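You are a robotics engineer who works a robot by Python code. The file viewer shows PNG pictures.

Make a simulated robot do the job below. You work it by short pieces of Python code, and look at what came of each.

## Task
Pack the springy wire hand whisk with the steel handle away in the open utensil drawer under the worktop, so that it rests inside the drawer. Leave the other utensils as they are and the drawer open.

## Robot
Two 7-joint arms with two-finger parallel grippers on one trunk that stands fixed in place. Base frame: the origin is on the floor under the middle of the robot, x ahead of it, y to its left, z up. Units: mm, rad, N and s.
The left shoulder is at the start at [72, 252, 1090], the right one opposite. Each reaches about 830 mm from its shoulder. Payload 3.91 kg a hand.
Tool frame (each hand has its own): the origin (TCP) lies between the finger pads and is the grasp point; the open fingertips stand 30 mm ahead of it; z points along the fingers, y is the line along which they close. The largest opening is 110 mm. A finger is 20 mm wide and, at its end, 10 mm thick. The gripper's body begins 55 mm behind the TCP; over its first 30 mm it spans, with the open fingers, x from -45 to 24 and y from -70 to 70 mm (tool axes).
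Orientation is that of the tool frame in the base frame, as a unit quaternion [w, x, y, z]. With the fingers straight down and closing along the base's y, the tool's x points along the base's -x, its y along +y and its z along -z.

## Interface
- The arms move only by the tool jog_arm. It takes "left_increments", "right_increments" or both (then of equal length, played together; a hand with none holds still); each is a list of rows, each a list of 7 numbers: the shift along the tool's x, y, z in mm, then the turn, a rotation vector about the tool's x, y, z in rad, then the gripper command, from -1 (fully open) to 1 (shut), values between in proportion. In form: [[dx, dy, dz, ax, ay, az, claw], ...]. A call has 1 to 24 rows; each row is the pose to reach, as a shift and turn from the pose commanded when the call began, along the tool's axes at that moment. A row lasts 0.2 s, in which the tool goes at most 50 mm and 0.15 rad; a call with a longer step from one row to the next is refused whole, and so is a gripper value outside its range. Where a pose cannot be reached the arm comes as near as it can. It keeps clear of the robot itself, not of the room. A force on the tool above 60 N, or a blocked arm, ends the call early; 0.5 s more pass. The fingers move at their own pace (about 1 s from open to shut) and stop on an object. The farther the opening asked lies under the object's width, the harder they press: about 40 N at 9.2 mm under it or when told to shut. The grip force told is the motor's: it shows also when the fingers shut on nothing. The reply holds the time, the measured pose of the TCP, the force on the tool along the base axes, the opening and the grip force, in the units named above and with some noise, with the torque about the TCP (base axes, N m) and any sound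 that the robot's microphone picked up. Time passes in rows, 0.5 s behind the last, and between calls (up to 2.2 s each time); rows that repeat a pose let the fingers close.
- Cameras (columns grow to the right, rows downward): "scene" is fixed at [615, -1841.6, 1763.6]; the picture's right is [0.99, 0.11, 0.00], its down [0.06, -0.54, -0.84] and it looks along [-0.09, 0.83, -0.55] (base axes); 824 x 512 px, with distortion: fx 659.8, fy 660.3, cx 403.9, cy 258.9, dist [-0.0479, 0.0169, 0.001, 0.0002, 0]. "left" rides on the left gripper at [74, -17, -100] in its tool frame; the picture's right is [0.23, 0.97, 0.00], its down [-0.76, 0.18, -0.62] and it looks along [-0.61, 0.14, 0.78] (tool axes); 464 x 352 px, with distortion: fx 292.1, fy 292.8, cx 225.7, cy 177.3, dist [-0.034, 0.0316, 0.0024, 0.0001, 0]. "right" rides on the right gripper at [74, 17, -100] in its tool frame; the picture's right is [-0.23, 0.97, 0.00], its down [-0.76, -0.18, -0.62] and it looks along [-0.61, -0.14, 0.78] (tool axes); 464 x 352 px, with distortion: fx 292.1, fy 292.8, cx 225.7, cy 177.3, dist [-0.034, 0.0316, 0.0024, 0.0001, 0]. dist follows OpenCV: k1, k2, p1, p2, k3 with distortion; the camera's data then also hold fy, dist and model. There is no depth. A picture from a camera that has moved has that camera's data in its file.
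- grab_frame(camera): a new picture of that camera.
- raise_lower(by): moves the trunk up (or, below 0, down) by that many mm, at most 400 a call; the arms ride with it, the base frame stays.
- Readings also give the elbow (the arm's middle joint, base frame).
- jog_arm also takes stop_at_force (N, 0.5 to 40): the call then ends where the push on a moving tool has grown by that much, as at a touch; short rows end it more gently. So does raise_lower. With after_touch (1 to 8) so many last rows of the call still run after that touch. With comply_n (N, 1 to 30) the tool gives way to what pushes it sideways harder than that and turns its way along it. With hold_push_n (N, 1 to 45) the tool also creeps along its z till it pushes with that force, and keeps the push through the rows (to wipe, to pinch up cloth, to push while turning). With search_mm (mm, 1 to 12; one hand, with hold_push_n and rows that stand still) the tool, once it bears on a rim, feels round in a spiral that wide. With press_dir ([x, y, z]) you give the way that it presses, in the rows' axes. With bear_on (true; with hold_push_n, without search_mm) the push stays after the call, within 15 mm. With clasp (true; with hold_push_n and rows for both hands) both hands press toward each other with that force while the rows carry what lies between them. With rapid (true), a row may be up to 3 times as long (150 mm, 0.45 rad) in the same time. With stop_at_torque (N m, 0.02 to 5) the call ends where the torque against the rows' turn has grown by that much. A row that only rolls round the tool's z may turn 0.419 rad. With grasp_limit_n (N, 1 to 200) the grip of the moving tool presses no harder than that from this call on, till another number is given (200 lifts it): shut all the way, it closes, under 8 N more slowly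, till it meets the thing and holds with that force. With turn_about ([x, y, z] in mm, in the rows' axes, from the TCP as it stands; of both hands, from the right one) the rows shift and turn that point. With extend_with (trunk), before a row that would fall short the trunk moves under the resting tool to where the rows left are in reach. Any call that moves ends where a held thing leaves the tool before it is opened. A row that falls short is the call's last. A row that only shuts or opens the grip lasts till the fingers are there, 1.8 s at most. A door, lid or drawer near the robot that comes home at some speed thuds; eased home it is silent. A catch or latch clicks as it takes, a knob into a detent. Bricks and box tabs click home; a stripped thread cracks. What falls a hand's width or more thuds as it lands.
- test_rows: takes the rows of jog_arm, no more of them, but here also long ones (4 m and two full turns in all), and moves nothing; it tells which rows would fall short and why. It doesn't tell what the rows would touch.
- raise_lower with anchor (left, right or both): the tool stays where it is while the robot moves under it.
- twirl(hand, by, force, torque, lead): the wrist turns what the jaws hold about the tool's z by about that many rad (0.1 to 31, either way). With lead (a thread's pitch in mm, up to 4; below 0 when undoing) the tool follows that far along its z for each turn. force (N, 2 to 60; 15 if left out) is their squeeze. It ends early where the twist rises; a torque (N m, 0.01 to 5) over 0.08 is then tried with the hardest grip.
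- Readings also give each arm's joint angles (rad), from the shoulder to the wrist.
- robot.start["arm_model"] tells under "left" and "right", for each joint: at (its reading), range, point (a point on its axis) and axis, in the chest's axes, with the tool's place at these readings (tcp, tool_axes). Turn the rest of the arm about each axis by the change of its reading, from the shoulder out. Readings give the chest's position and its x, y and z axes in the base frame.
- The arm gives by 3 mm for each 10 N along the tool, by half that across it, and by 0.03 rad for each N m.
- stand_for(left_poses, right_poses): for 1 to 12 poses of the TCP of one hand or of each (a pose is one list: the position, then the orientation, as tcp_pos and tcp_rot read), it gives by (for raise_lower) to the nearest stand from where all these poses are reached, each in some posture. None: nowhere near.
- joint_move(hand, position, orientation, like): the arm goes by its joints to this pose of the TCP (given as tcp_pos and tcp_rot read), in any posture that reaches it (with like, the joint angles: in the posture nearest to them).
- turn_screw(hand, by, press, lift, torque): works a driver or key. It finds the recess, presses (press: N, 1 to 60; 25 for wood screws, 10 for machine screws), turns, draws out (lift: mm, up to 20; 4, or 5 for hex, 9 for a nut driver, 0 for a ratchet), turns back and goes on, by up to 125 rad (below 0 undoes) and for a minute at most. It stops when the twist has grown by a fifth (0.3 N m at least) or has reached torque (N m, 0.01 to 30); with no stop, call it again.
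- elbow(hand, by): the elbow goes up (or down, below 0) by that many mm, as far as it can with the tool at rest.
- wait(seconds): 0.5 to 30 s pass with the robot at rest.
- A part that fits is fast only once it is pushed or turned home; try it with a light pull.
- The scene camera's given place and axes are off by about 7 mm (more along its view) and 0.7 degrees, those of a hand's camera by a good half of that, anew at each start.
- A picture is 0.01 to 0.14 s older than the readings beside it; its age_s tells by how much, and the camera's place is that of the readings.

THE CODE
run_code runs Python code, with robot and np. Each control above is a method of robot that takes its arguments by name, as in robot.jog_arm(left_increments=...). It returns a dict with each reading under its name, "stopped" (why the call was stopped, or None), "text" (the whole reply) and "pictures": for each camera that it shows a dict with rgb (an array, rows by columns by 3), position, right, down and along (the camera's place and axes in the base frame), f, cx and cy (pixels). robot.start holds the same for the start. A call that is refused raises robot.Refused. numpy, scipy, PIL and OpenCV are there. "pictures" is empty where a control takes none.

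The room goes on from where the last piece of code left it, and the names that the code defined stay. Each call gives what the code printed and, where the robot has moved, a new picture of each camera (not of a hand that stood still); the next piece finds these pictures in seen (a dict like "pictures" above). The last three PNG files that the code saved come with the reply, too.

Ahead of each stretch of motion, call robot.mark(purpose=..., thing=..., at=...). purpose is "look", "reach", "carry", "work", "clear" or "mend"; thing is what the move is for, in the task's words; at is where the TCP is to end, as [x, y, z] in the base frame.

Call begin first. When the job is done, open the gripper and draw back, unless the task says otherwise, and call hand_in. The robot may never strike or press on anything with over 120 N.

Request:
begin()

```text
The code runs in /workdir/runs/start0.
t: 0.0
left_tcp_pos: [363.9, -27.2, 1150.5]
left_tcp_rot: [0.0, 0.0, 1.0, 0.0]
left_wrist_force: [-0.1, 0.6, 0.7]
left_moment: [0.0, 0.0, 0.0]
left_gripper_width: 109.9
left_gripper_force: 0.0
left_joint angles: [2.475, 0.099, -1.187, 1.665, -1.134, 1.923, -1.422]
left_elbow: [380.5, 255.9, 1223.9]
right_tcp_pos: [309.6, -389.9, 1201.4]
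right_tcp_rot: [0.0, -0.001, 1.0, 0.0]
right_wrist_force: [0.7, -0.1, -0.4]
right_moment: [-0.02, 0.0, -0.01]
right_gripper_width: 109.9
right_gripper_force: 0.1
right_joint angles: [0.648, 2.033, 0.592, 1.955, -0.817, 1.963, -2.482]
right_elbow: [78.8, -540.6, 1254.9]
trunk travel left (down, up): [-354.0, 160.0]
chest position: [55.3, 0.2, 1100.1]
chest axes: [[0.8621, -0.0002, -0.5068], [0.0002, 1.0, 0.0], [0.5068, -0.0001, 0.8621]]
at 0 s; pictures: scene, right, left
```

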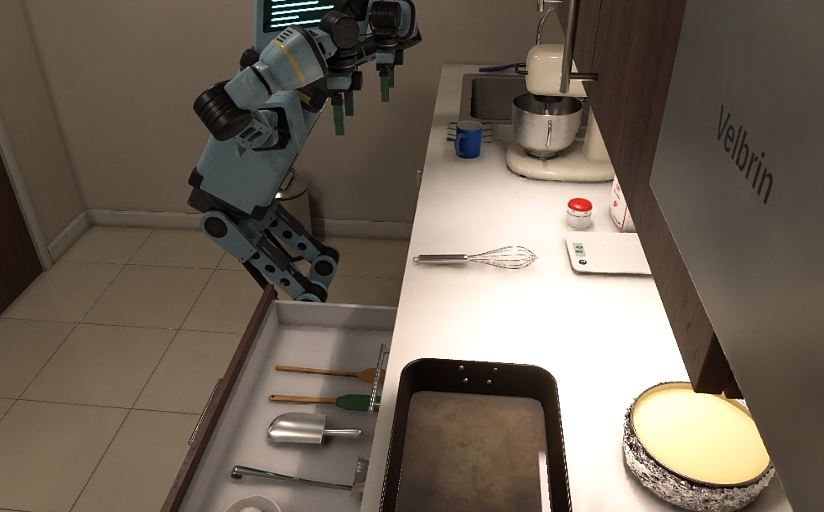

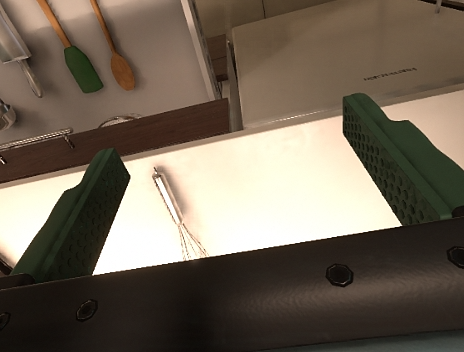

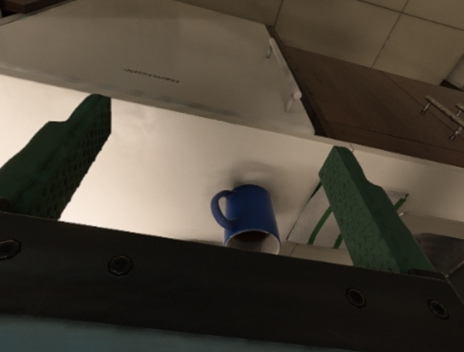

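```python
import cv2, PIL.Image as I
S=robot.start
print(S.keys())
P=S['pictures']
for k,p in P.items():
    print(k,{a:(b if a!='rgb' else b.shape) for a,b in p.items()})
def save(name,p,box=None,s=3):
    im=p['rgb'] if isinstance(p,dict) else p
    if box: im=im[box[1]:box[3],box[0]:box[2]]
    im=cv2.resize(np.ascontiguousarray(im),None,fx=s,fy=s,interpolation=cv2.INTER_CUBIC)
    I.fromarray(im).save(name)
save('a.png',P['scene'],(150,220,570,512),3)
save('b.png',P['right'],None,3)
print(S['arm_model'])
```

```text
dict_keys(['stopped', 'text', 't', 'left_tcp_pos', 'left_tcp_rot', 'left_wrist_force', 'left_moment', 'left_gripper_width', 'left_gripper_force', 'left_joint angles', 'left_elbow', 'right_tcp_pos', 'right_tcp_rot', 'right_wrist_force', 'right_moment', 'right_gripper_width', 'right_gripper_force', 'right_joint angles', 'right_elbow', 'trunk travel left (down, up)', 'chest position', 'chest axes', 'pictures', 'arm_model'])
scene {'position': array([  615. , -1841.6,  1763.6]), 'right': array([0.9942, 0.1071, 0.    ]), 'down': array([ 0.0585, -0.543 , -0.8377]), 'along': array([-0.0898,  0.8329, -0.5461]), 'f': 659.8, 'cx': 403.9, 'cy': 258.9, 'fy': 660.3, 'dist': array([-0.0479,  0.0169,  0.001 ,  0.0002,  0.    ]), 'model': 'radial', 'age_s': 0.061, 'rgb': (512, 824, 3)}
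right {'position': array([ 235.5, -373.3, 1301.8]), 'right': array([0.2275, 0.9738, 0.0021]), 'down': array([ 0.7597, -0.1788,  0.6253]), 'along': array([ 0.6093, -0.1406, -0.7804]), 'f': 292.1, 'cx': 225.7, 'cy': 177.3, 'fy': 292.8, 'dist': array([-0.034 ,  0.0316,  0.0024,  0.0001,  0.    ]), 'model': 'radial', 'age_s': 0.049, 'rgb': (352, 464, 3)}
left {'position': array([ 291.3,  -43.5, 1250.5]), 'right': array([-0.2263,  0.9741, -0.0011]), 'down': array([0.7627, 0.1778, 0.6218]), 'along': array([ 0.6058,  0.1399, -0.7832]), 'f': 292.1, 'cx': 225.7, 'cy': 177.3, 'fy': 292.8, 'dist': array([-0.034 ,  0.0316,  0.0024,  0.0001,  0.    ]), 'model': 'radial', 'age_s': 0.054, 'rgb': (352, 464, 3)}
{'left': {'at': [2.47435, 0.09896, -1.18735, 1.66539, -1.13464, 1.9237, -1.42314], 'range': [[-1.15192, 2.96706], [-0.40143, 2.56563], [-2.56563, 2.56563], [0.03491, 2.51327], [-2.86234, 2.86234], [-2.00713, 2.00713], [-3.00197, 3.00197]], 'point': [[20.0, 182.0, 0.0], [20.0, 252.0, 0.0], [81.5, 261.9, 78.0], [217.8, 257.2, 269.3], [206.6, 166.3, 315.9], [145.1, -27.6, 363.6], [173.0, -27.6, 316.2]], 'axis': [[0.0, -1.0, 0.0], [-0.7856, 0.0, 0.6188], [-0.6158, -0.0988, -0.7817], [0.7514, -0.3723, -0.5448], [0.2944, 0.928, -0.2283], [0.8527, -0.1472, 0.5012], [-0.5067, 0.0004, 0.8621]], 'slides': [False, False, False, False, False, False, False], 'tcp': [241.4, -27.7, 199.8], 'tool_axes': [[-0.8621, 0.0001, -0.5067], [0.0003, 1.0, -0.0003], [0.5067, -0.0004, -0.8621]]}, 'right': {'at': [0.64752, 2.03313, 0.59219, 1.95529, -0.81664, 1.96315, -2.48151], 'range': [[-1.15192, 2.96706], [-0.40143, 2.56563], [-2.56563, 2.56563], [0.03491, 2.51327], [-2.86234, 2.86234], [-2.00713, 2.00713], [-3.00197, 3.00197]], 'point': [[20.0, -182.0, 0.0], [20.0, -252.0, 0.0], [-6.9, -341.4, 35.5], [-58.7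, -542.4, 145.4], [-19.4, -508.8, 234.2], [71.5, -390.5, 380.4], [99.4, -390.5, 333.0]], 'axis': [[0.0, -1.0, 0.0], [-0.7976, 0.0, -0.6032], [-0.269, -0.895, 0.3558], [-0.8931, 0.3701, 0.2557], [0.4351, 0.5664, 0.6999], [-0.5282, 0.7901, -0.311], [0.5074, 0.0, -0.8617]], 'slides': [False, False, False, False, False, False, False], 'tcp': [167.9, -390.5, 216.7], 'tool_axes': [[-0.8617, 0.0002, -0.5074], [0.0001, 1.0, 0.0001], [0.5074, 0.0, -0.8617]]}}
at 0 s; pictures: a.png, b.png
```

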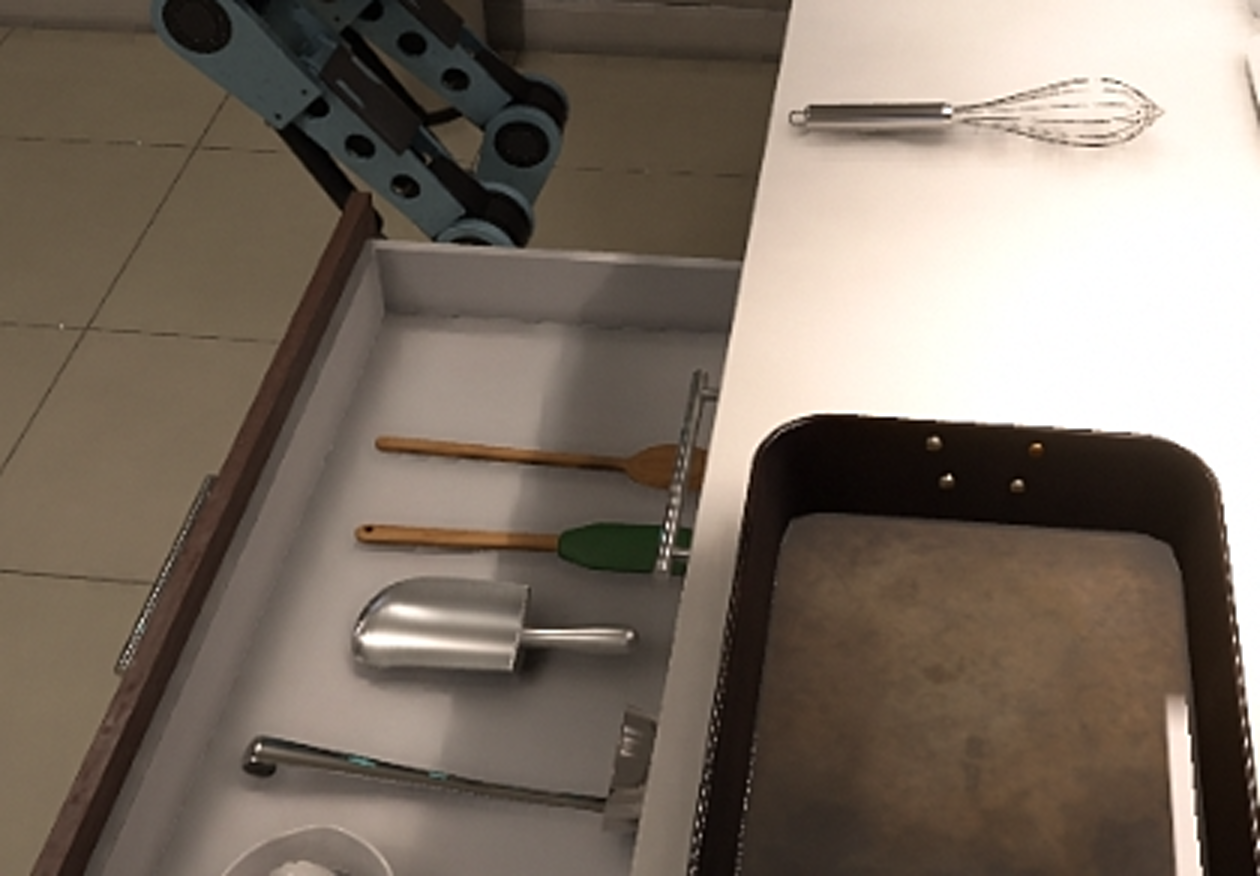

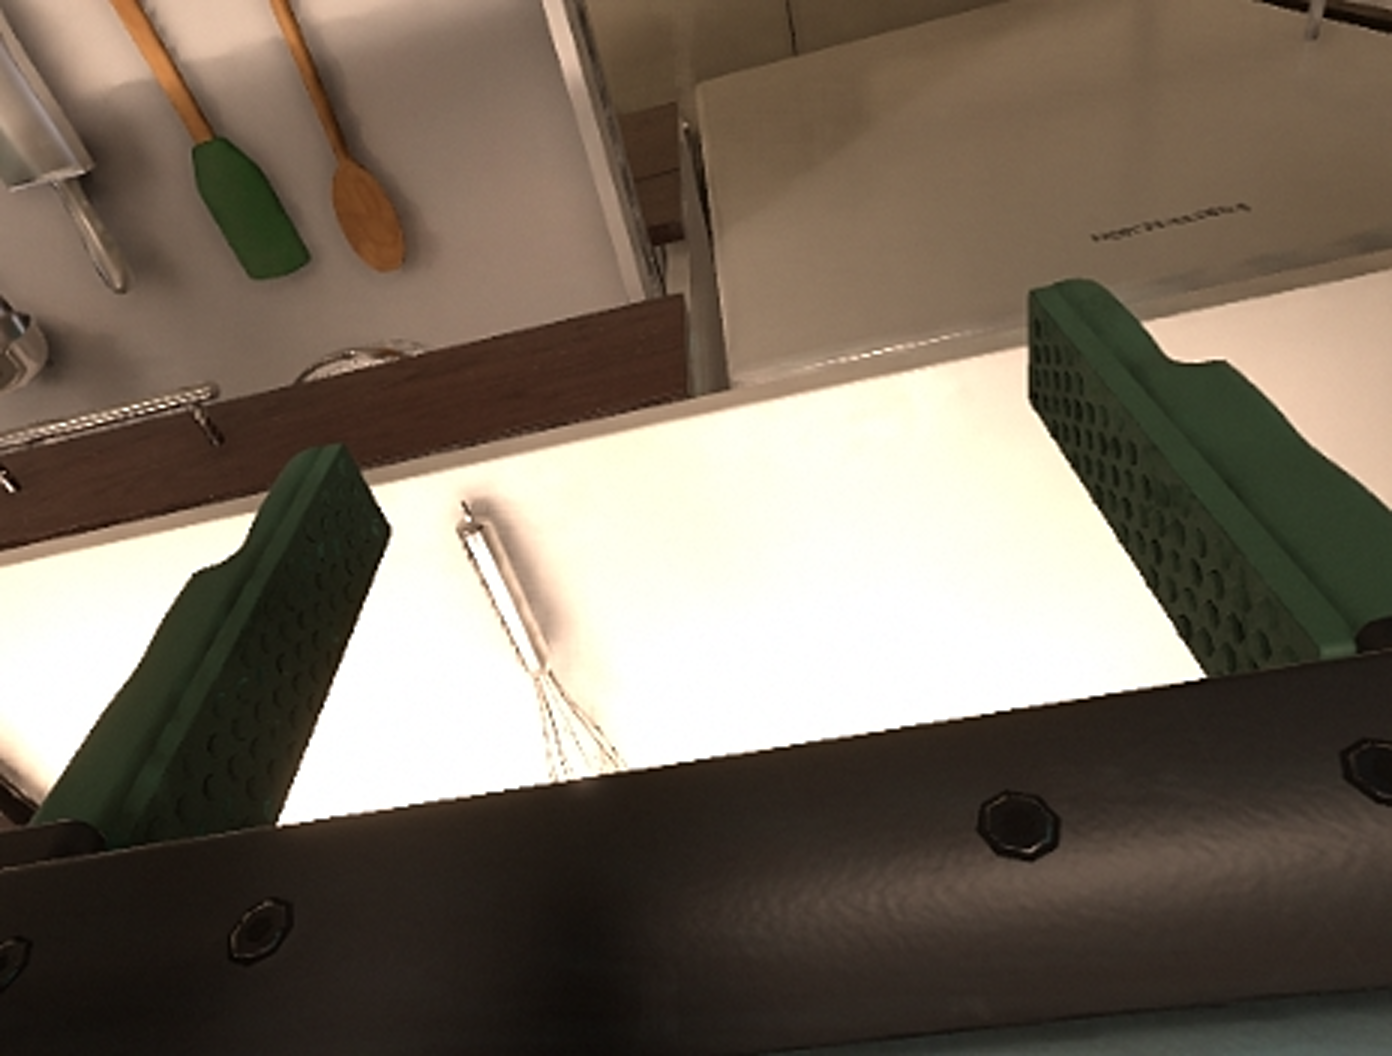

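```python
from scipy.spatial.transform import Rotation as R
np.set_printoptions(precision=1,suppress=True)
def KD(p): return np.array([[p['f'],0,p['cx']],[0,p['fy'],p['cy']],[0,0,1.]]),np.array(p['dist'],float)
def ray(p,uv):
    K,D=KD(p); x,y=cv2.undistortPoints(np.array([[uv]],float),K,D)[0,0]
    d=x*np.array(p['right'])+y*np.array(p['down'])+np.array(p['along']); return np.array(p['position'],float),d/np.linalg.norm(d)
def tri(*obs):
    A=np.zeros((3,3));b=np.zeros(3);rs=[ray(p,uv) for p,uv in obs]
    for o,d in rs:
        M=np.eye(3)-np.outer(d,d);A+=M;b+=M@o
    X=np.linalg.solve(A,b)
    return X,[round(float(np.linalg.norm(np.cross(X-o,d))),1) for o,d in rs]
def onz(p,uv,z):
    o,d=ray(p,uv);return o+d*(z-o[2])/d[2]
def proj(p,X):
    K,D=KD(p);M=np.array([p['right'],p['down'],p['along']]);c=(np.atleast_2d(X)-p['position'])@M.T
    return cv2.projectPoints(c.astype(float),np.zeros(3),np.zeros(3),K,D)[0][:,0]
sc,rc=P['scene'],P['right']
a=lambda u,v:(150+(u-1)/3,220+(v-1)/3)
b=lambda u,v:((u-1)/3,(v-1)/3)
for n,s,r in [('ring',(790,118),(464,502)),('hend',(806,116),(469,524)),('hfront',(953,114),(540,673)),('spat neck',(558,543),(205,143)),('spoon neck',(626,464),(345,163)),('scoop end',(636,637),(122,292)),('bar end',(700,372),(216,390))]:
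    print(n,*tri((sc,a(*s)),(rc,b(*r))))
save('a.png',sc,(400,230,550,285),8)
save('b.png',sc,(230,270,420,430),7)
```

```text
ring [ 493.4 -551.6  916.2] [4.5, 4.5]
hend [ 506.1 -553.   919.7] [4.5, 4.5]
hfront [ 621.3 -550.2  927.9] [3.4, 3.4]
spat neck [ 329.9 -744.9  632.6] [4.5, 4.5]
spoon neck [ 367.6 -651.6  633.3] [5.7, 5.7]
scoop end [ 410.5 -855.6  656.1] [4.9, 4.9]
bar end [ 444.2 -727.2  803.1] [4.0, 4.0]
at 0 s; pictures: a.png, b.png
```

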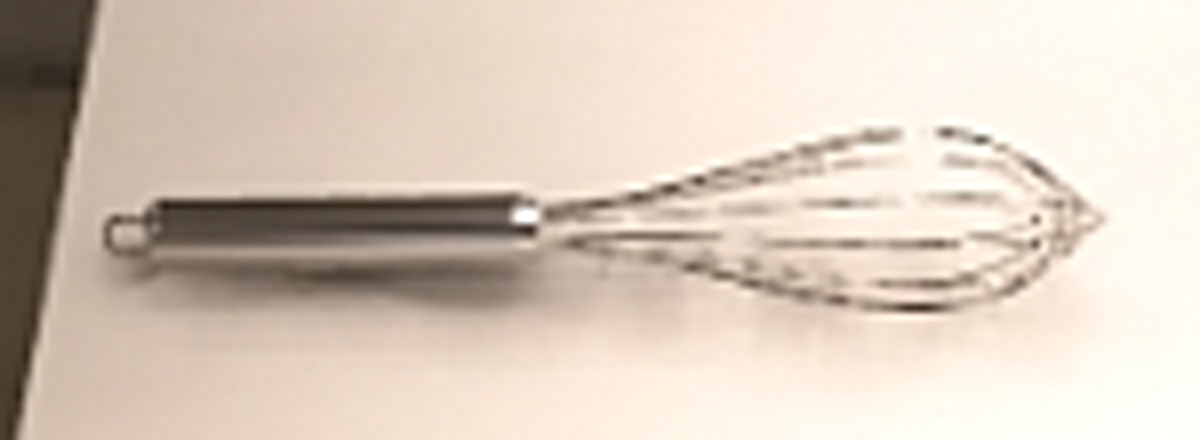

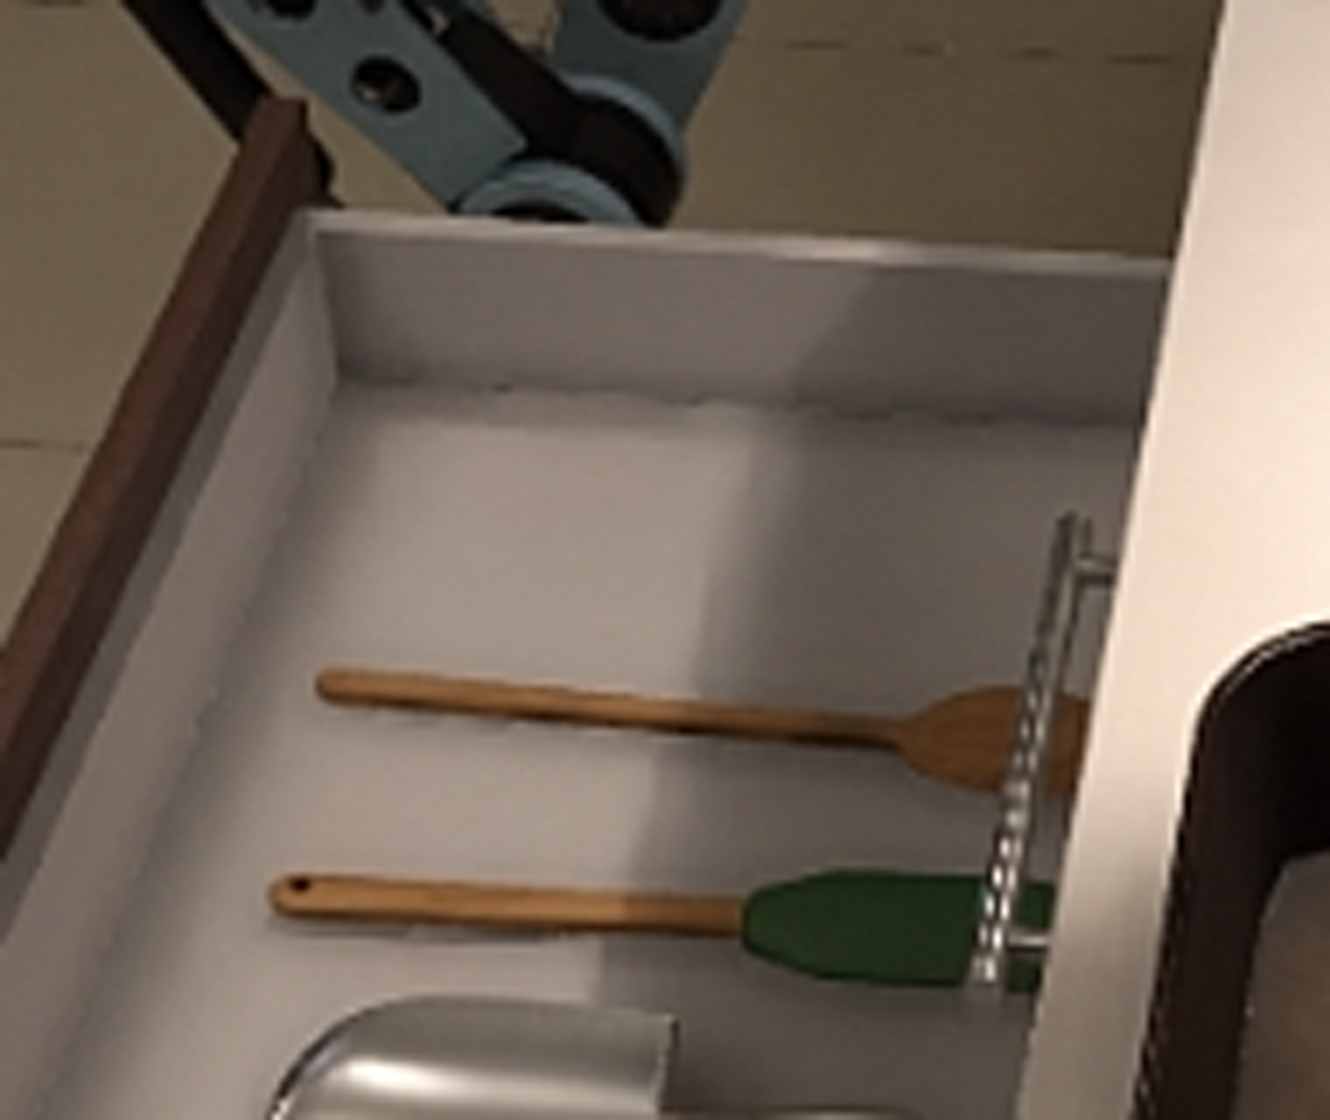

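```python
c=lambda u,v:(230+(u-3)/7,270+(v-3)/7)
w=lambda u,v:(400+(u-3.5)/8,230+(v-3.5)/8)
print('tip',onz(sc,w(1105,218),942),'wide',onz(sc,w(920,130),938),onz(sc,w(920,310),938))
print('handle',onz(sc,w(150,228),920),onz(sc,w(540,220),928))
for z in (620,628):
  print(z)
  for n,uv in [('floor corner',(340,383)),('floor side',(1140,425)),('spoon end',(318,685)),('spoon neck',(900,735)),('spoon edge',(1000,688)),('spat end',(270,895)),('front floor',(60,1010))]:
    print(n,onz(sc,c(*uv),z))
# top of wall
for z in (690,700,710,720,730,750):
  print(z,onz(sc,c(312,232),z),onz(sc,c(1165,278),z),onz(rc,b(543,0),z),onz(rc,b(632,300),z),'front',onz(sc,c(303,100),z),onz(sc,c(262,100),z))
for z in (900,905,910,915):
  print(z,'edge',onz(sc,a(790,0),z),onz(sc,a(632,870),z),onz(rc,b(0,567),z),onz(rc,b(1020,347),z))
for z in (780,800,860):print(z,'upper drawer bottom',onz(rc,b(680,295),z),onz(rc,b(230,400),z))
print(onz(rc,b(360,345),630),onz(rc,b(300,380),630),onz(rc,b(425,348),630))
```

```text
tip [ 784.3 -546.8  942. ] wide [ 733.5 -497.9  938. ] [ 730.4 -594.2  938. ]
handle [ 509.5 -547.8  920. ] [ 623.1 -543.6  928. ]
620
floor corner [ 117.2 -462.8  620. ]
floor side [ 434.  -454.4  620. ]
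spoon end [ 155.4 -633.9  620. ]
spoon neck [ 369.8 -636.6  620. ]
spoon edge [ 401.8 -608.4  620. ]
spat end [ 167.3 -739.1  620. ]
front floor [ 112.  -799.1  620. ]
628
floor corner [ 120.7 -472.4  628. ]
floor side [ 435.3 -464.1  628. ]
spoon end [ 158.6 -642.4  628. ]
spoon neck [ 371.5 -645.   628. ]
spoon edge [ 403.3 -617.   628. ]
spat end [ 170.4 -746.8  628. ]
front floor [ 115.5 -806.4  628. ]
690 [ 112.2 -457.6  690. ] [ 443.9 -450.9  690. ] [ 291.6 -469.2  690. ] [ 490.7 -466.6  690. ] front [  84.6 -371.7  690. ] [  68.1 -373.5  690. ]
700 [ 116.9 -470.5  700. ] [ 445.5 -463.9  700. ] [ 290.7 -467.6  700. ] [ 486.5 -465.1  700. ] front [  89.6 -385.4  700. ] [  73.2 -387.2  700. ]
710 [ 121.6 -483.4  710. ] [ 447.  -476.8  710. ] [ 289.7 -466.1  710. ] [ 482.3 -463.5  710. ] front [  94.5 -399.1  710. ] [  78.3 -400.9  710. ]
720 [ 126.2 -496.3  720. ] [ 448.6 -489.8  720. ] [ 288.8 -464.5  720. ] [ 478.2 -462.   720. ] front [  99.4 -412.8  720. ] [  83.4 -414.6  720. ]
730 [ 130.9 -509.2  730. ] [ 450.2 -502.8  730. ] [ 287.9 -462.9  730. ] [ 474.  -460.5  730. ] front [ 104.4 -426.5  730. ] [  88.5 -428.2  730. ]
750 [ 140.3 -535.   750. ] [ 453.4 -528.7  750. ] [ 286.1 -459.8  750. ] [ 465.7 -457.4  750. ] front [ 114.3 -453.9  750. ] [  98.7 -455.6  750. ]
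900 edge [ 476.6 -333.6  900. ] [  481.8 -1225.    900. ] [ 479.3 -854.2  900. ] [ 471.6 -250.1  900. ]
905 edge [ 477.4 -342.3  905. ] [  482.6 -1228.5   905. ] [ 476.3 -848.2  905. ] [ 468.6 -251.6  905. ]
910 edge [ 478.2 -351.   910. ] [  483.4 -1232.1   910. ] [ 473.3 -842.2  910. ] [ 465.7 -253.2  910. ]
915 edge [ 479.  -359.8  915. ] [  484.2 -1235.7   915. ] [ 470.2 -836.2  915. ] [ 462.7 -254.7  915. ]
780 upper drawer bottom [ 456.8 -422.6  780. ] [ 458.9 -739.2  780. ]
800 upper drawer bottom [ 448.3 -420.7  800. ] [ 450.3 -725.2  800. ]
860 upper drawer bottom [ 422.9 -415.1  860. ] [ 424.7 -683.1  860. ]
[ 501.2 -709.   630. ] [ 519.6 -774.5  630. ] [ 516.7 -656.7  630. ]
at 0 s; pictures: none, as the robot has not moved
```

```python
def q2R(q): return R.from_quat([q[1],q[2],q[3],q[0]])
cmd={'p':np.array(S['right_tcp_pos'],float),'R':q2R(S['right_tcp_rot']),'g':-1.0}
def gw(wd): return 1-2*wd/110
def mkrows(ps,Rs,gs):
    return [list(map(float,[*cmd['R'].inv().apply(np.array(p)-cmd['p']),*(cmd['R'].inv()*r).as_rotvec(),g])) for p,r,g in zip(ps,Rs,gs)]
def show(r):
    print({k:r[k] for k in r if k.startswith('right') or k in('stopped','t')})
    for l in r['text'].split('\n'):
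        if not l.startswith(('left','right','chest','t:')): print(l)
def play(ps,Rs,gs,**k):
    r=robot.jog_arm(right_increments=mkrows(ps,Rs,gs),**k)
    cmd.update(p=np.array(ps[-1],float),R=Rs[-1],g=gs[-1])
    if r['stopped']: cmd.update(p=np.array(r['right_tcp_pos'],float),R=q2R(r['right_tcp_rot']))
    show(r);return r
def line(p,Rn=None,g=None,n=8):
    Rn=cmd['R'] if Rn is None else Rn; g=cmd['g'] if g is None else g
    s=(1-np.cos(np.pi*np.arange(1,n+1)/n))/2
    rv=(cmd['R'].inv()*Rn).as_rotvec()
    return [cmd['p']+(np.array(p)-cmd['p'])*x for x in s],[cmd['R']*R.from_rotvec(rv*x) for x in s],[cmd['g']+(g-cmd['g'])*x for x in s]
RD=q2R([0,0,1,0])
wp=[[545,-550,1030],[590,-550,940],[585,-550,1000],[240,-548,1000],[240,-548,800],[240,-548,660],[240,-548,950]]
print(robot.test_rows(right_increments=mkrows(wp,[RD]*7,[0]*7))['text'])
print(robot.stand_for(right_poses=[p+[0,0,1,0] for p in wp]))
```

```text
right hand would fall short: row 1, 2, 3, 4, 5, 7 (row 1: joint 7 at its end (1 is at the shoulder); short by 32.0 mm and 0.0 rad; another posture of the arm reaches the last pose; with extend_with the robot looks for a place from which the rows are in reach)
{'stopped': None, 'text': 'by: 0.0', 'by': 0.0, 'pictures': {}}
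at 0 s; pictures: scene
```

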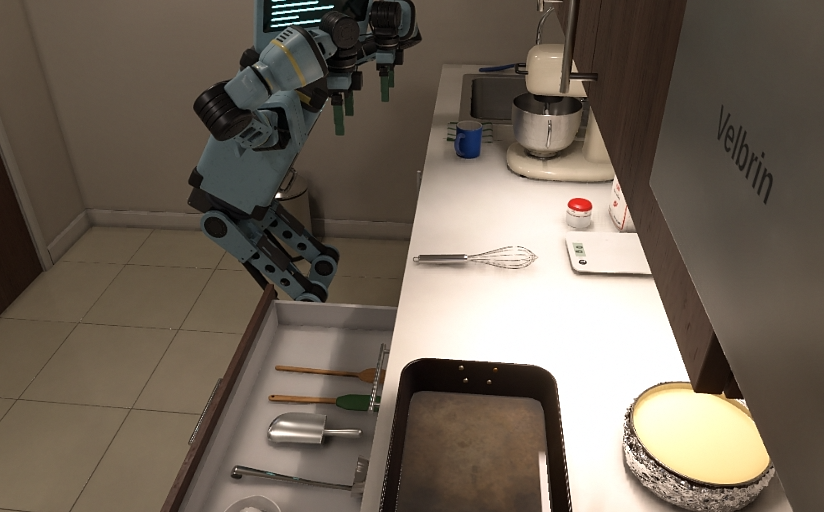

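```python
from scipy.optimize import least_squares
M=S['arm_model']['right'];C0=np.array(S['chest position']);CA=np.array(S['chest axes']).T
lo,hi=np.array(M['range']).T
def fk(q):
    Rm=np.eye(3);t=np.zeros(3);pts=[]
    for i in range(7):
        p=np.array(M['point'][i]);ax=np.array(M['axis'][i]);ax=ax/np.linalg.norm(ax)
        pts.append(C0+CA@(Rm@p+t))
        Ri=R.from_rotvec(ax*(q[i]-M['at'][i])).as_matrix()
        t=Rm@(p-Ri@p)+t;Rm=Rm@Ri
    return C0+CA@(Rm@np.array(M['tcp'])+t),R.from_matrix(CA@Rm@np.array(M['tool_axes']).T),np.array(pts)
q0=np.array(S['right_joint angles']);print(fk(q0)[0],fk(q0)[1].as_quat(),fk(q0)[2])
def ik(p,Rt,qs):
    def f(q):
        P_,R_,_=fk(q);return np.r_[P_-p,300*(R_*Rt.inv()).as_rotvec(),1.0*(q-qs)]
    s=least_squares(f,np.clip(qs,lo+1e-3,hi-1e-3),bounds=(lo,hi),max_nfev=60);return s.x,np.linalg.norm(s.fun[:6])
np.set_printoptions(precision=2,suppress=True,linewidth=150)
RF=R.from_euler('z',np.pi)*RD
rng=np.random.default_rng(0)
for nm,Rt in (('same',RD),('flip',RF)):
  for p in (wp[0],wp[1],wp[3],wp[5]):
    print(nm,p)
    for i in range(6):
        qs=q0 if i==0 else rng.uniform(lo,hi)
        q,e=ik(np.array(p),Rt,qs)
        if e<1: print('  ',i,q,fk(q)[2][3].round())
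```

```text
[ 309.8 -390.5 1201.9] [0. 1. 0. 0.] [[  72.5 -181.8 1090. ]
 [  72.5 -251.8 1090. ]
 [  67.3 -341.2 1134.2]
 [  78.2 -542.2 1255.2]
 [ 157.1 -508.7 1311.8]
 [ 309.6 -390.5 1391.9]
 [ 309.6 -390.5 1336.9]]
same [545, -550, 1030]
   2 [ 2.79  0.17  2.31  1.13 -2.6  -1.29 -0.86] [ 336. -331. 1280.]
   3 [ 2.36  0.01  1.56  1.12 -1.8  -1.69 -1.15] [ 394. -285. 1176.]
   4 [-0.16  2.34  0.28  1.12 -0.81  1.39  3.  ] [ 245. -486. 1254.]
same [590, -550, 940]
same [240, -548, 1000]
   0 [ 2.07  2.05 -1.21  2.16 -1.37  1.83 -3.  ] [ -56. -560. 1105.]
   1 [ 1.43  2.26 -0.92  2.16  1.96 -1.42  0.01] [ -66. -525. 1224.]
   4 [ 1.88  2.09 -1.11  2.16  1.81 -1.73  0.12] [ -63. -554. 1134.]
   5 [1.96 0.12 1.15 2.16 1.44 2.01 0.86] [ 398. -319. 1057.]
same [240, -548, 660]
   0 [-0.53  1.13  0.48  1.92 -2.03  1.09 -3.  ] [ -28. -558. 1003.]
   2 [ 0.35  1.75 -0.89  1.92  1.29 -0.51  0.44] [  97. -584. 1121.]
   3 [-0.14  0.71  0.55  1.92  0.86 -1.52 -0.15] [ -59. -480.  885.]
   4 [-0.46  2.13 -0.47  1.92  0.48 -0.06  1.59] [ 226. -541. 1158.]
   5 [ 1.47 -0.07  1.86  1.92  2.28  1.52  1.18] [ 336. -257.  885.]
flip [545, -550, 1030]
   0 [-0.13  2.43  0.1   1.12 -0.63  1.32 -0.22] [ 252. -467. 1272.]
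   1 [ 2.6   0.05  1.97  1.12  0.94  1.45 -1.04] [ 368. -298. 1239.]
   2 [ 2.13  0.06  1.17  1.12 -1.42 -1.94  1.98] [ 403. -298. 1112.]
   4 [ 2.27  0.02  1.4   1.12 -1.65 -1.8   1.98] [ 399. -287. 1149.]
flip [590, -550, 940]
   0 [-0.45  2.46  0.2   0.93 -0.57  1.22 -0.27] [ 308. -456. 1211.]
   1 [ 2.39  0.12  2.    0.93  1.06  1.39 -0.94] [ 390. -318. 1170.]
   2 [-0.66  2.23  0.92  0.93 -1.18  1.45 -0.08] [ 287. -499. 1157.]
   3 [ 1.71  0.77 -0.43  0.93 -2.38  2.01 -0.19] [ 312. -474. 1020.]
   5 [-0.69  2.22  1.01  0.93 -1.24  1.47 -0.06] [ 286. -502. 1150.]
flip [240, -548, 1000]
   0 [ 0.94  2.55 -0.87  2.16 -0.85  1.   -0.26] [ -14. -456. 1340.]
   1 [ 1.21  2.37 -0.88  2.16 -1.07  1.25 -0.07] [ -53. -500. 1275.]
   2 [ 1.96  0.12  1.15  2.16 -1.7  -2.01  0.86] [ 398. -319. 1057.]
   3 [ 1.1   2.44 -0.87  2.16  2.15 -1.14  3.  ] [ -40. -483. 1303.]
   4 [ 2.24  0.02  1.31  2.16 -1.83 -1.7   0.92] [ 401. -289. 1142.]
   5 [ 0.92  2.57 -0.88  2.16  2.31 -0.98  2.86] [ -10. -452. 1344.]
flip [240, -548, 660]
   0 [ 0.28  1.76 -0.83  1.92 -1.84  0.5   0.45] [ 102. -583. 1124.]
   3 [ 1.29  1.7  -1.7   1.92 -1.88  0.66  0.36] [  60. -586. 1098.]
at 0 s; pictures: none, as the robot has not moved
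```

```python
n=24
v=np.ones(n);v[:2]=[.35,.75];v[-2:]=[.75,.35];s=np.cumsum(v)/v.sum()
pre=np.array([588,-550,1030.])
se=(1-np.cos(np.pi*np.arange(1,n+1)/n))/2
se=0.5*se+0.5*s
ps=[cmd['p']+(pre-cmd['p'])*x for x in se]
Rs=[RD*R.from_rotvec([0,0,np.pi*x]) for x in s]
gs=[-1+(gw(60)+1)*min(1,max(0,(i-11)/12)) for i in range(n)]
print(np.diff(s).max()*np.pi)
print(robot.test_rows(right_increments=mkrows(ps,Rs,gs))['text'])
idx=[5,11,17,23]
Re=RD*R.from_rotvec([0,0,np.pi-0.01])
wp=[[590,-550,938],[585,-550,1000],[245,-548,1000],[245,-548,800],[245,-548,655],[245,-548,950]]
rows=mkrows([ps[i] for i in idx]+wp,[Rs[i] for i in idx[:3]]+[Re]*7,[0]*10)
print(robot.test_rows(right_increments=rows)['text'])
print(np.array(mkrows(ps,Rs,gs))[-3:])
```

```text
0.14151318259413512
right hand would fall short: row 24 (row 24: joint 7 at its end (1 is at the shoulder); short by 2.0 mm and 3.351 rad; another posture of the arm reaches the last pose; with extend_with the robot looks for a place from which the rows are in reach)
every row is in reach
[[-268.82 -155.31  165.69    0.      0.      2.99   -0.24]
 [-275.29 -159.05  169.68    0.      0.      3.09   -0.17]
 [-278.08 -160.66  171.4    -0.     -0.     -3.14   -0.09]]
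at 0 s; pictures: scene
```

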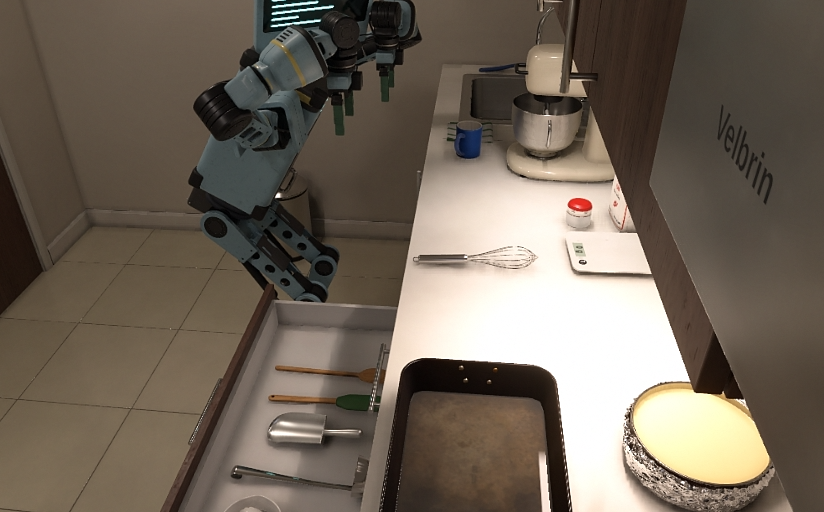

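```python
Rs=[RD*R.from_rotvec([0,0,(np.pi-0.02)*x]) for x in s]
t=robot.test_rows(right_increments=mkrows(ps,Rs,gs))['text'];print(t)
if t.startswith('every'):
    robot.mark(purpose='reach',thing='wire hand whisk with the steel handle',at=[590,-550,940])
    r=play(ps,Rs,gs)
    p1=r['pictures'].get('right') or robot.grab_frame(camera='right')['pictures']['right']
    save('a.png',p1,None,3)
```

```text
every row is in reach
{'stopped': None, 't': 5.2, 'right_tcp_pos': [588.6, -551.2, 1032.5], 'right_tcp_rot': [-0.001, 1.0, 0.009, 0.0], 'right_wrist_force': [-0.3, -0.2, -0.7], 'right_moment': [-0.03, 0.0, -0.02], 'right_gripper_width': 60.6, 'right_gripper_force': 0.0, 'right_joint angles': [-0.365, 2.443, 0.36, 0.822, -0.714, 1.466, -0.262], 'right_elbow': [292.8, -456.6, 1233.4], "right joints allow a turn about the tool's z of": [3.316, -2.793]}
trunk travel left (down, up): [-354.0, 160.0]
at 5 s; pictures: scene, right, a.png
```

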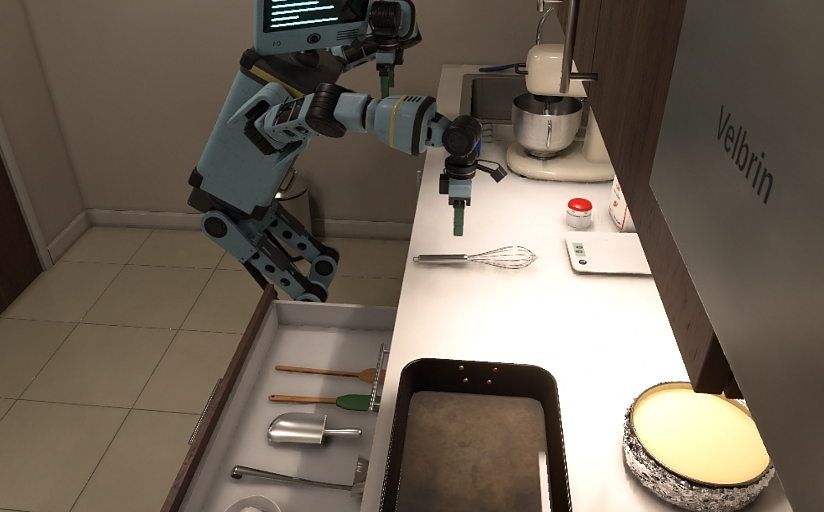

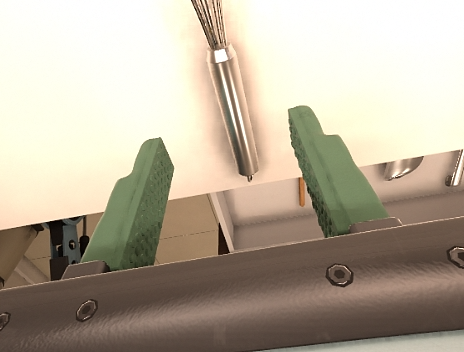

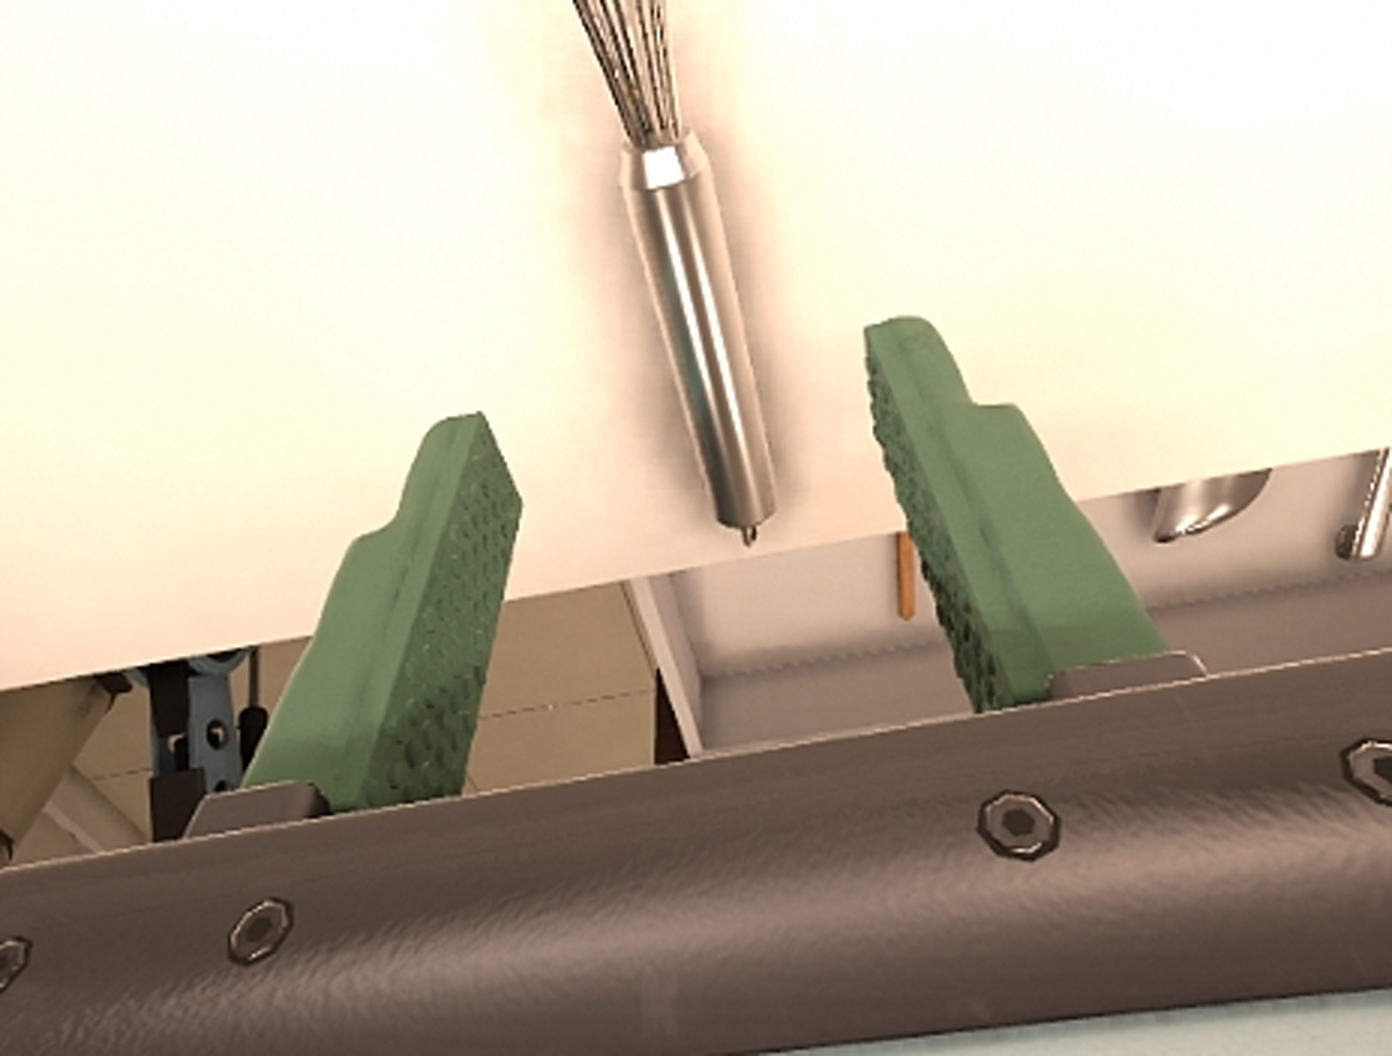

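```python
for n_,s_,r_,n2 in [('ring',(790,118),(464,502),(750,544)),('hend',(806,116),(469,524),(745,510)),('hfront',(953,114),(540,673),(658,138))]:
    print(n_,*tri((rc,b(*r_)),(p1,b(*n2))),*tri((sc,a(*s_)),(p1,b(*n2))),*tri((sc,a(*s_)),(rc,b(*r_)),(p1,b(*n2))))
for z in (895,900,905,910,915):
  print(z,'edge',onz(p1,b(0,690),z),onz(p1,b(700,567),z),onz(p1,b(1380,451),z),onz(rc,b(0,567),z),onz(rc,b(460,462),z),onz(rc,b(1020,347),z))
print('corner',*tri((sc,c(340,383)),(p1,b(703,678))),'spoon end',*tri((sc,c(318,685)),(p1,b(907,620))))
print('width',onz(p1,b(621,190),925)-onz(p1,b(711,168),925),onz(p1,b(714,515),917)-onz(p1,b(776,502),917))
sc1=seen['scene'];save('a.png',sc1,(400,180,550,285),8)
T=np.array(r['right_tcp_pos'])
print((proj(sc1,[T+[0,-35,-30],T+[0,35,-30]])-[400,180])*8+3.5)
print(proj(p1,[T+[10,30,-30],T+[-10,30,-30],T+[10,-30,-30]])*3+1)
```

```text
ring [ 486.58 -551.52  918.84] [0.5, 0.5] [ 494.95 -553.72  923.59] [3.8, 3.8] [ 491.23 -551.8   919.05] [6.1, 3.9, 3.6]
hend [ 500.72 -553.01  920.22] [0.4, 0.4] [ 508.14 -554.01  925.48] [2.7, 2.7] [ 504.66 -552.89  921.42] [5.4, 4.1, 2.3]
hfront [ 613.13 -550.29  931.07] [1.4, 1.4] [ 618.68 -552.78  934.17] [5.3, 5.3] [ 617.51 -550.73  930.27] [6.3, 2.2, 5.1]
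895 edge [ 455.09 -240.46  895.  ] [ 459.86 -531.19  895.  ] [ 462.96 -755.53  895.  ] [ 482.37 -860.17  895.  ] [ 475.64 -553.85  895.  ] [ 474.5  -248.56  895.  ]
900 edge [ 459.47 -247.38  900.  ] [ 464.15 -531.94  900.  ] [ 467.18 -751.52  900.  ] [ 479.34 -854.18  900.  ] [ 472.69 -551.64  900.  ] [ 471.56 -250.1   900.  ]
905 edge [ 463.86 -254.31  905.  ] [ 468.43 -532.7   905.  ] [ 471.4  -747.51  905.  ] [ 476.3 -848.2  905. ] [ 469.73 -549.42  905.  ] [ 468.62 -251.63  905.  ]
910 edge [ 468.24 -261.24  910.  ] [ 472.71 -533.45  910.  ] [ 475.61 -743.5   910.  ] [ 473.27 -842.21  910.  ] [ 466.78 -547.2   910.  ] [ 465.69 -253.16  910.  ]
915 edge [ 472.63 -268.16  915.  ] [ 477.  -534.2  915. ] [ 479.83 -739.49  915.  ] [ 470.23 -836.23  915.  ] [ 463.83 -544.98  915.  ] [ 462.75 -254.7   915.  ]
corner [ 118.74 -472.17  632.02] [4.1, 4.1] spoon end [ 155.6  -642.7   633.98] [5.8, 5.8]
width [-0.47 21.17  0.  ] [-0.96 19.36  0.  ]
[[424.81 470.02]
 [435.79 344.51]]
[[489.59 383.19]
 [527.43 479.95]
 [853.97 312.04]]
at 5 s; pictures: a.png
```

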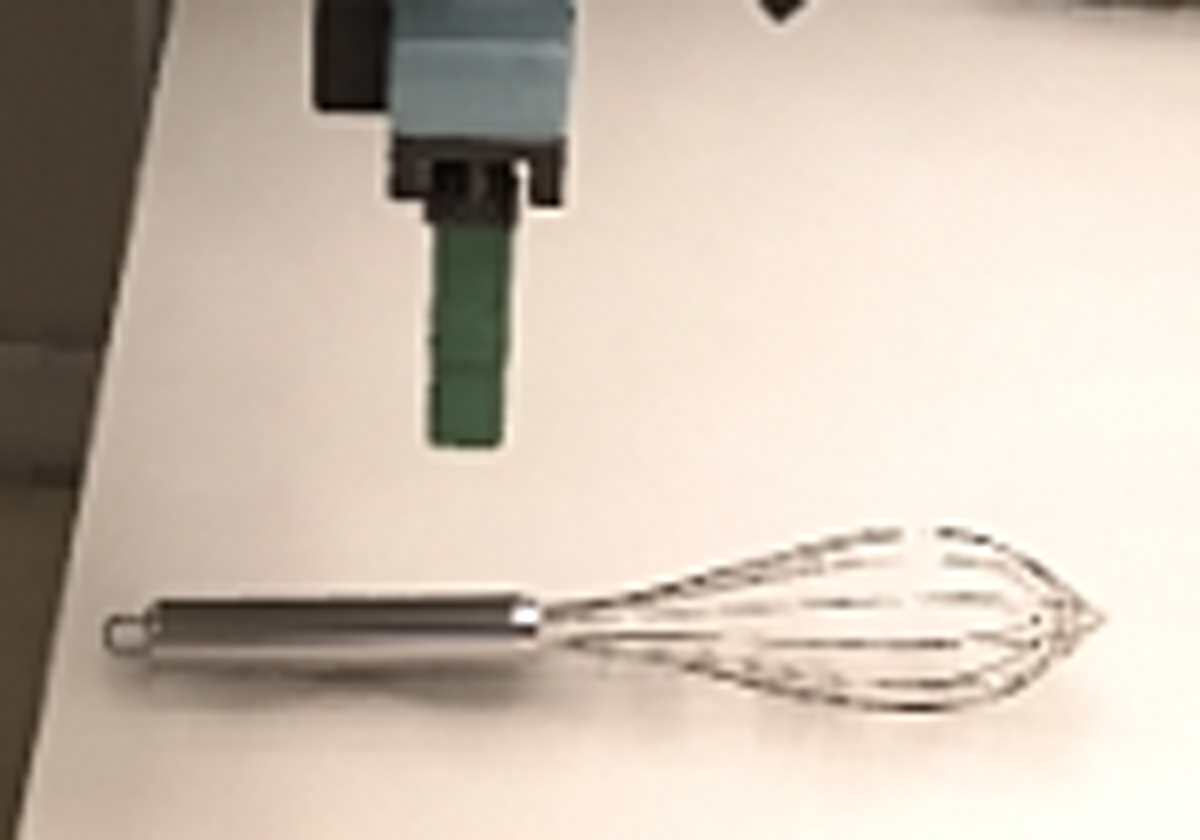

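```python
robot.mark(purpose='reach',thing='wire hand whisk with the steel handle',at=[580,-551,943])
r=play(*line([580,-550.5,942.5],g=gw(46),n=7))
if not r['stopped'] and abs(r['right_wrist_force'][2])<4:
    r=play([cmd['p']],[cmd['R']],[1.0],grasp_limit_n=35)
    save('a.png',robot.grab_frame(camera='scene')['pictures']['scene'],(400,180,550,285),8)
```

```text
{'stopped': None, 't': 7.2, 'right_tcp_pos': [580.7, -550.8, 944.0], 'right_tcp_rot': [-0.001, 1.0, 0.009, 0.0], 'right_wrist_force': [0.5, -0.7, -0.4], 'right_moment': [0.0, 0.02, -0.01], 'right_gripper_width': 45.4, 'right_gripper_force': 0.1, 'right_joint angles': [-0.426, 2.377, 0.33, 0.995, -0.742, 1.251, -0.209], 'right_elbow': [293.1, -473.3, 1206.0], "right joints allow a turn about the tool's z of": [3.316, -2.793]}
trunk travel left (down, up): [-354.0, 160.0]
{'stopped': None, 't': 8.5, 'right_tcp_pos': [580.7, -550.8, 944.1], 'right_tcp_rot': [0.0, 1.0, 0.009, 0.0], 'right_wrist_force': [0.7, -0.4, -0.4], 'right_mean force': [-0.06, -0.24, 0.15], 'right_moment': [0.0, -0.04, 0.0], 'right_gripper_width': 18.8, 'right_gripper_force': 31.4, 'right_joint angles': [-0.426, 2.377, 0.33, 0.995, -0.742, 1.251, -0.209], 'right_elbow': [293.1, -473.3, 1206.0], "right joints allow a turn about the tool's z of": [3.316, -2.793]}
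trunk travel left (down, up): [-354.0, 160.0]
at 9 s; pictures: scene, right, a.png
```

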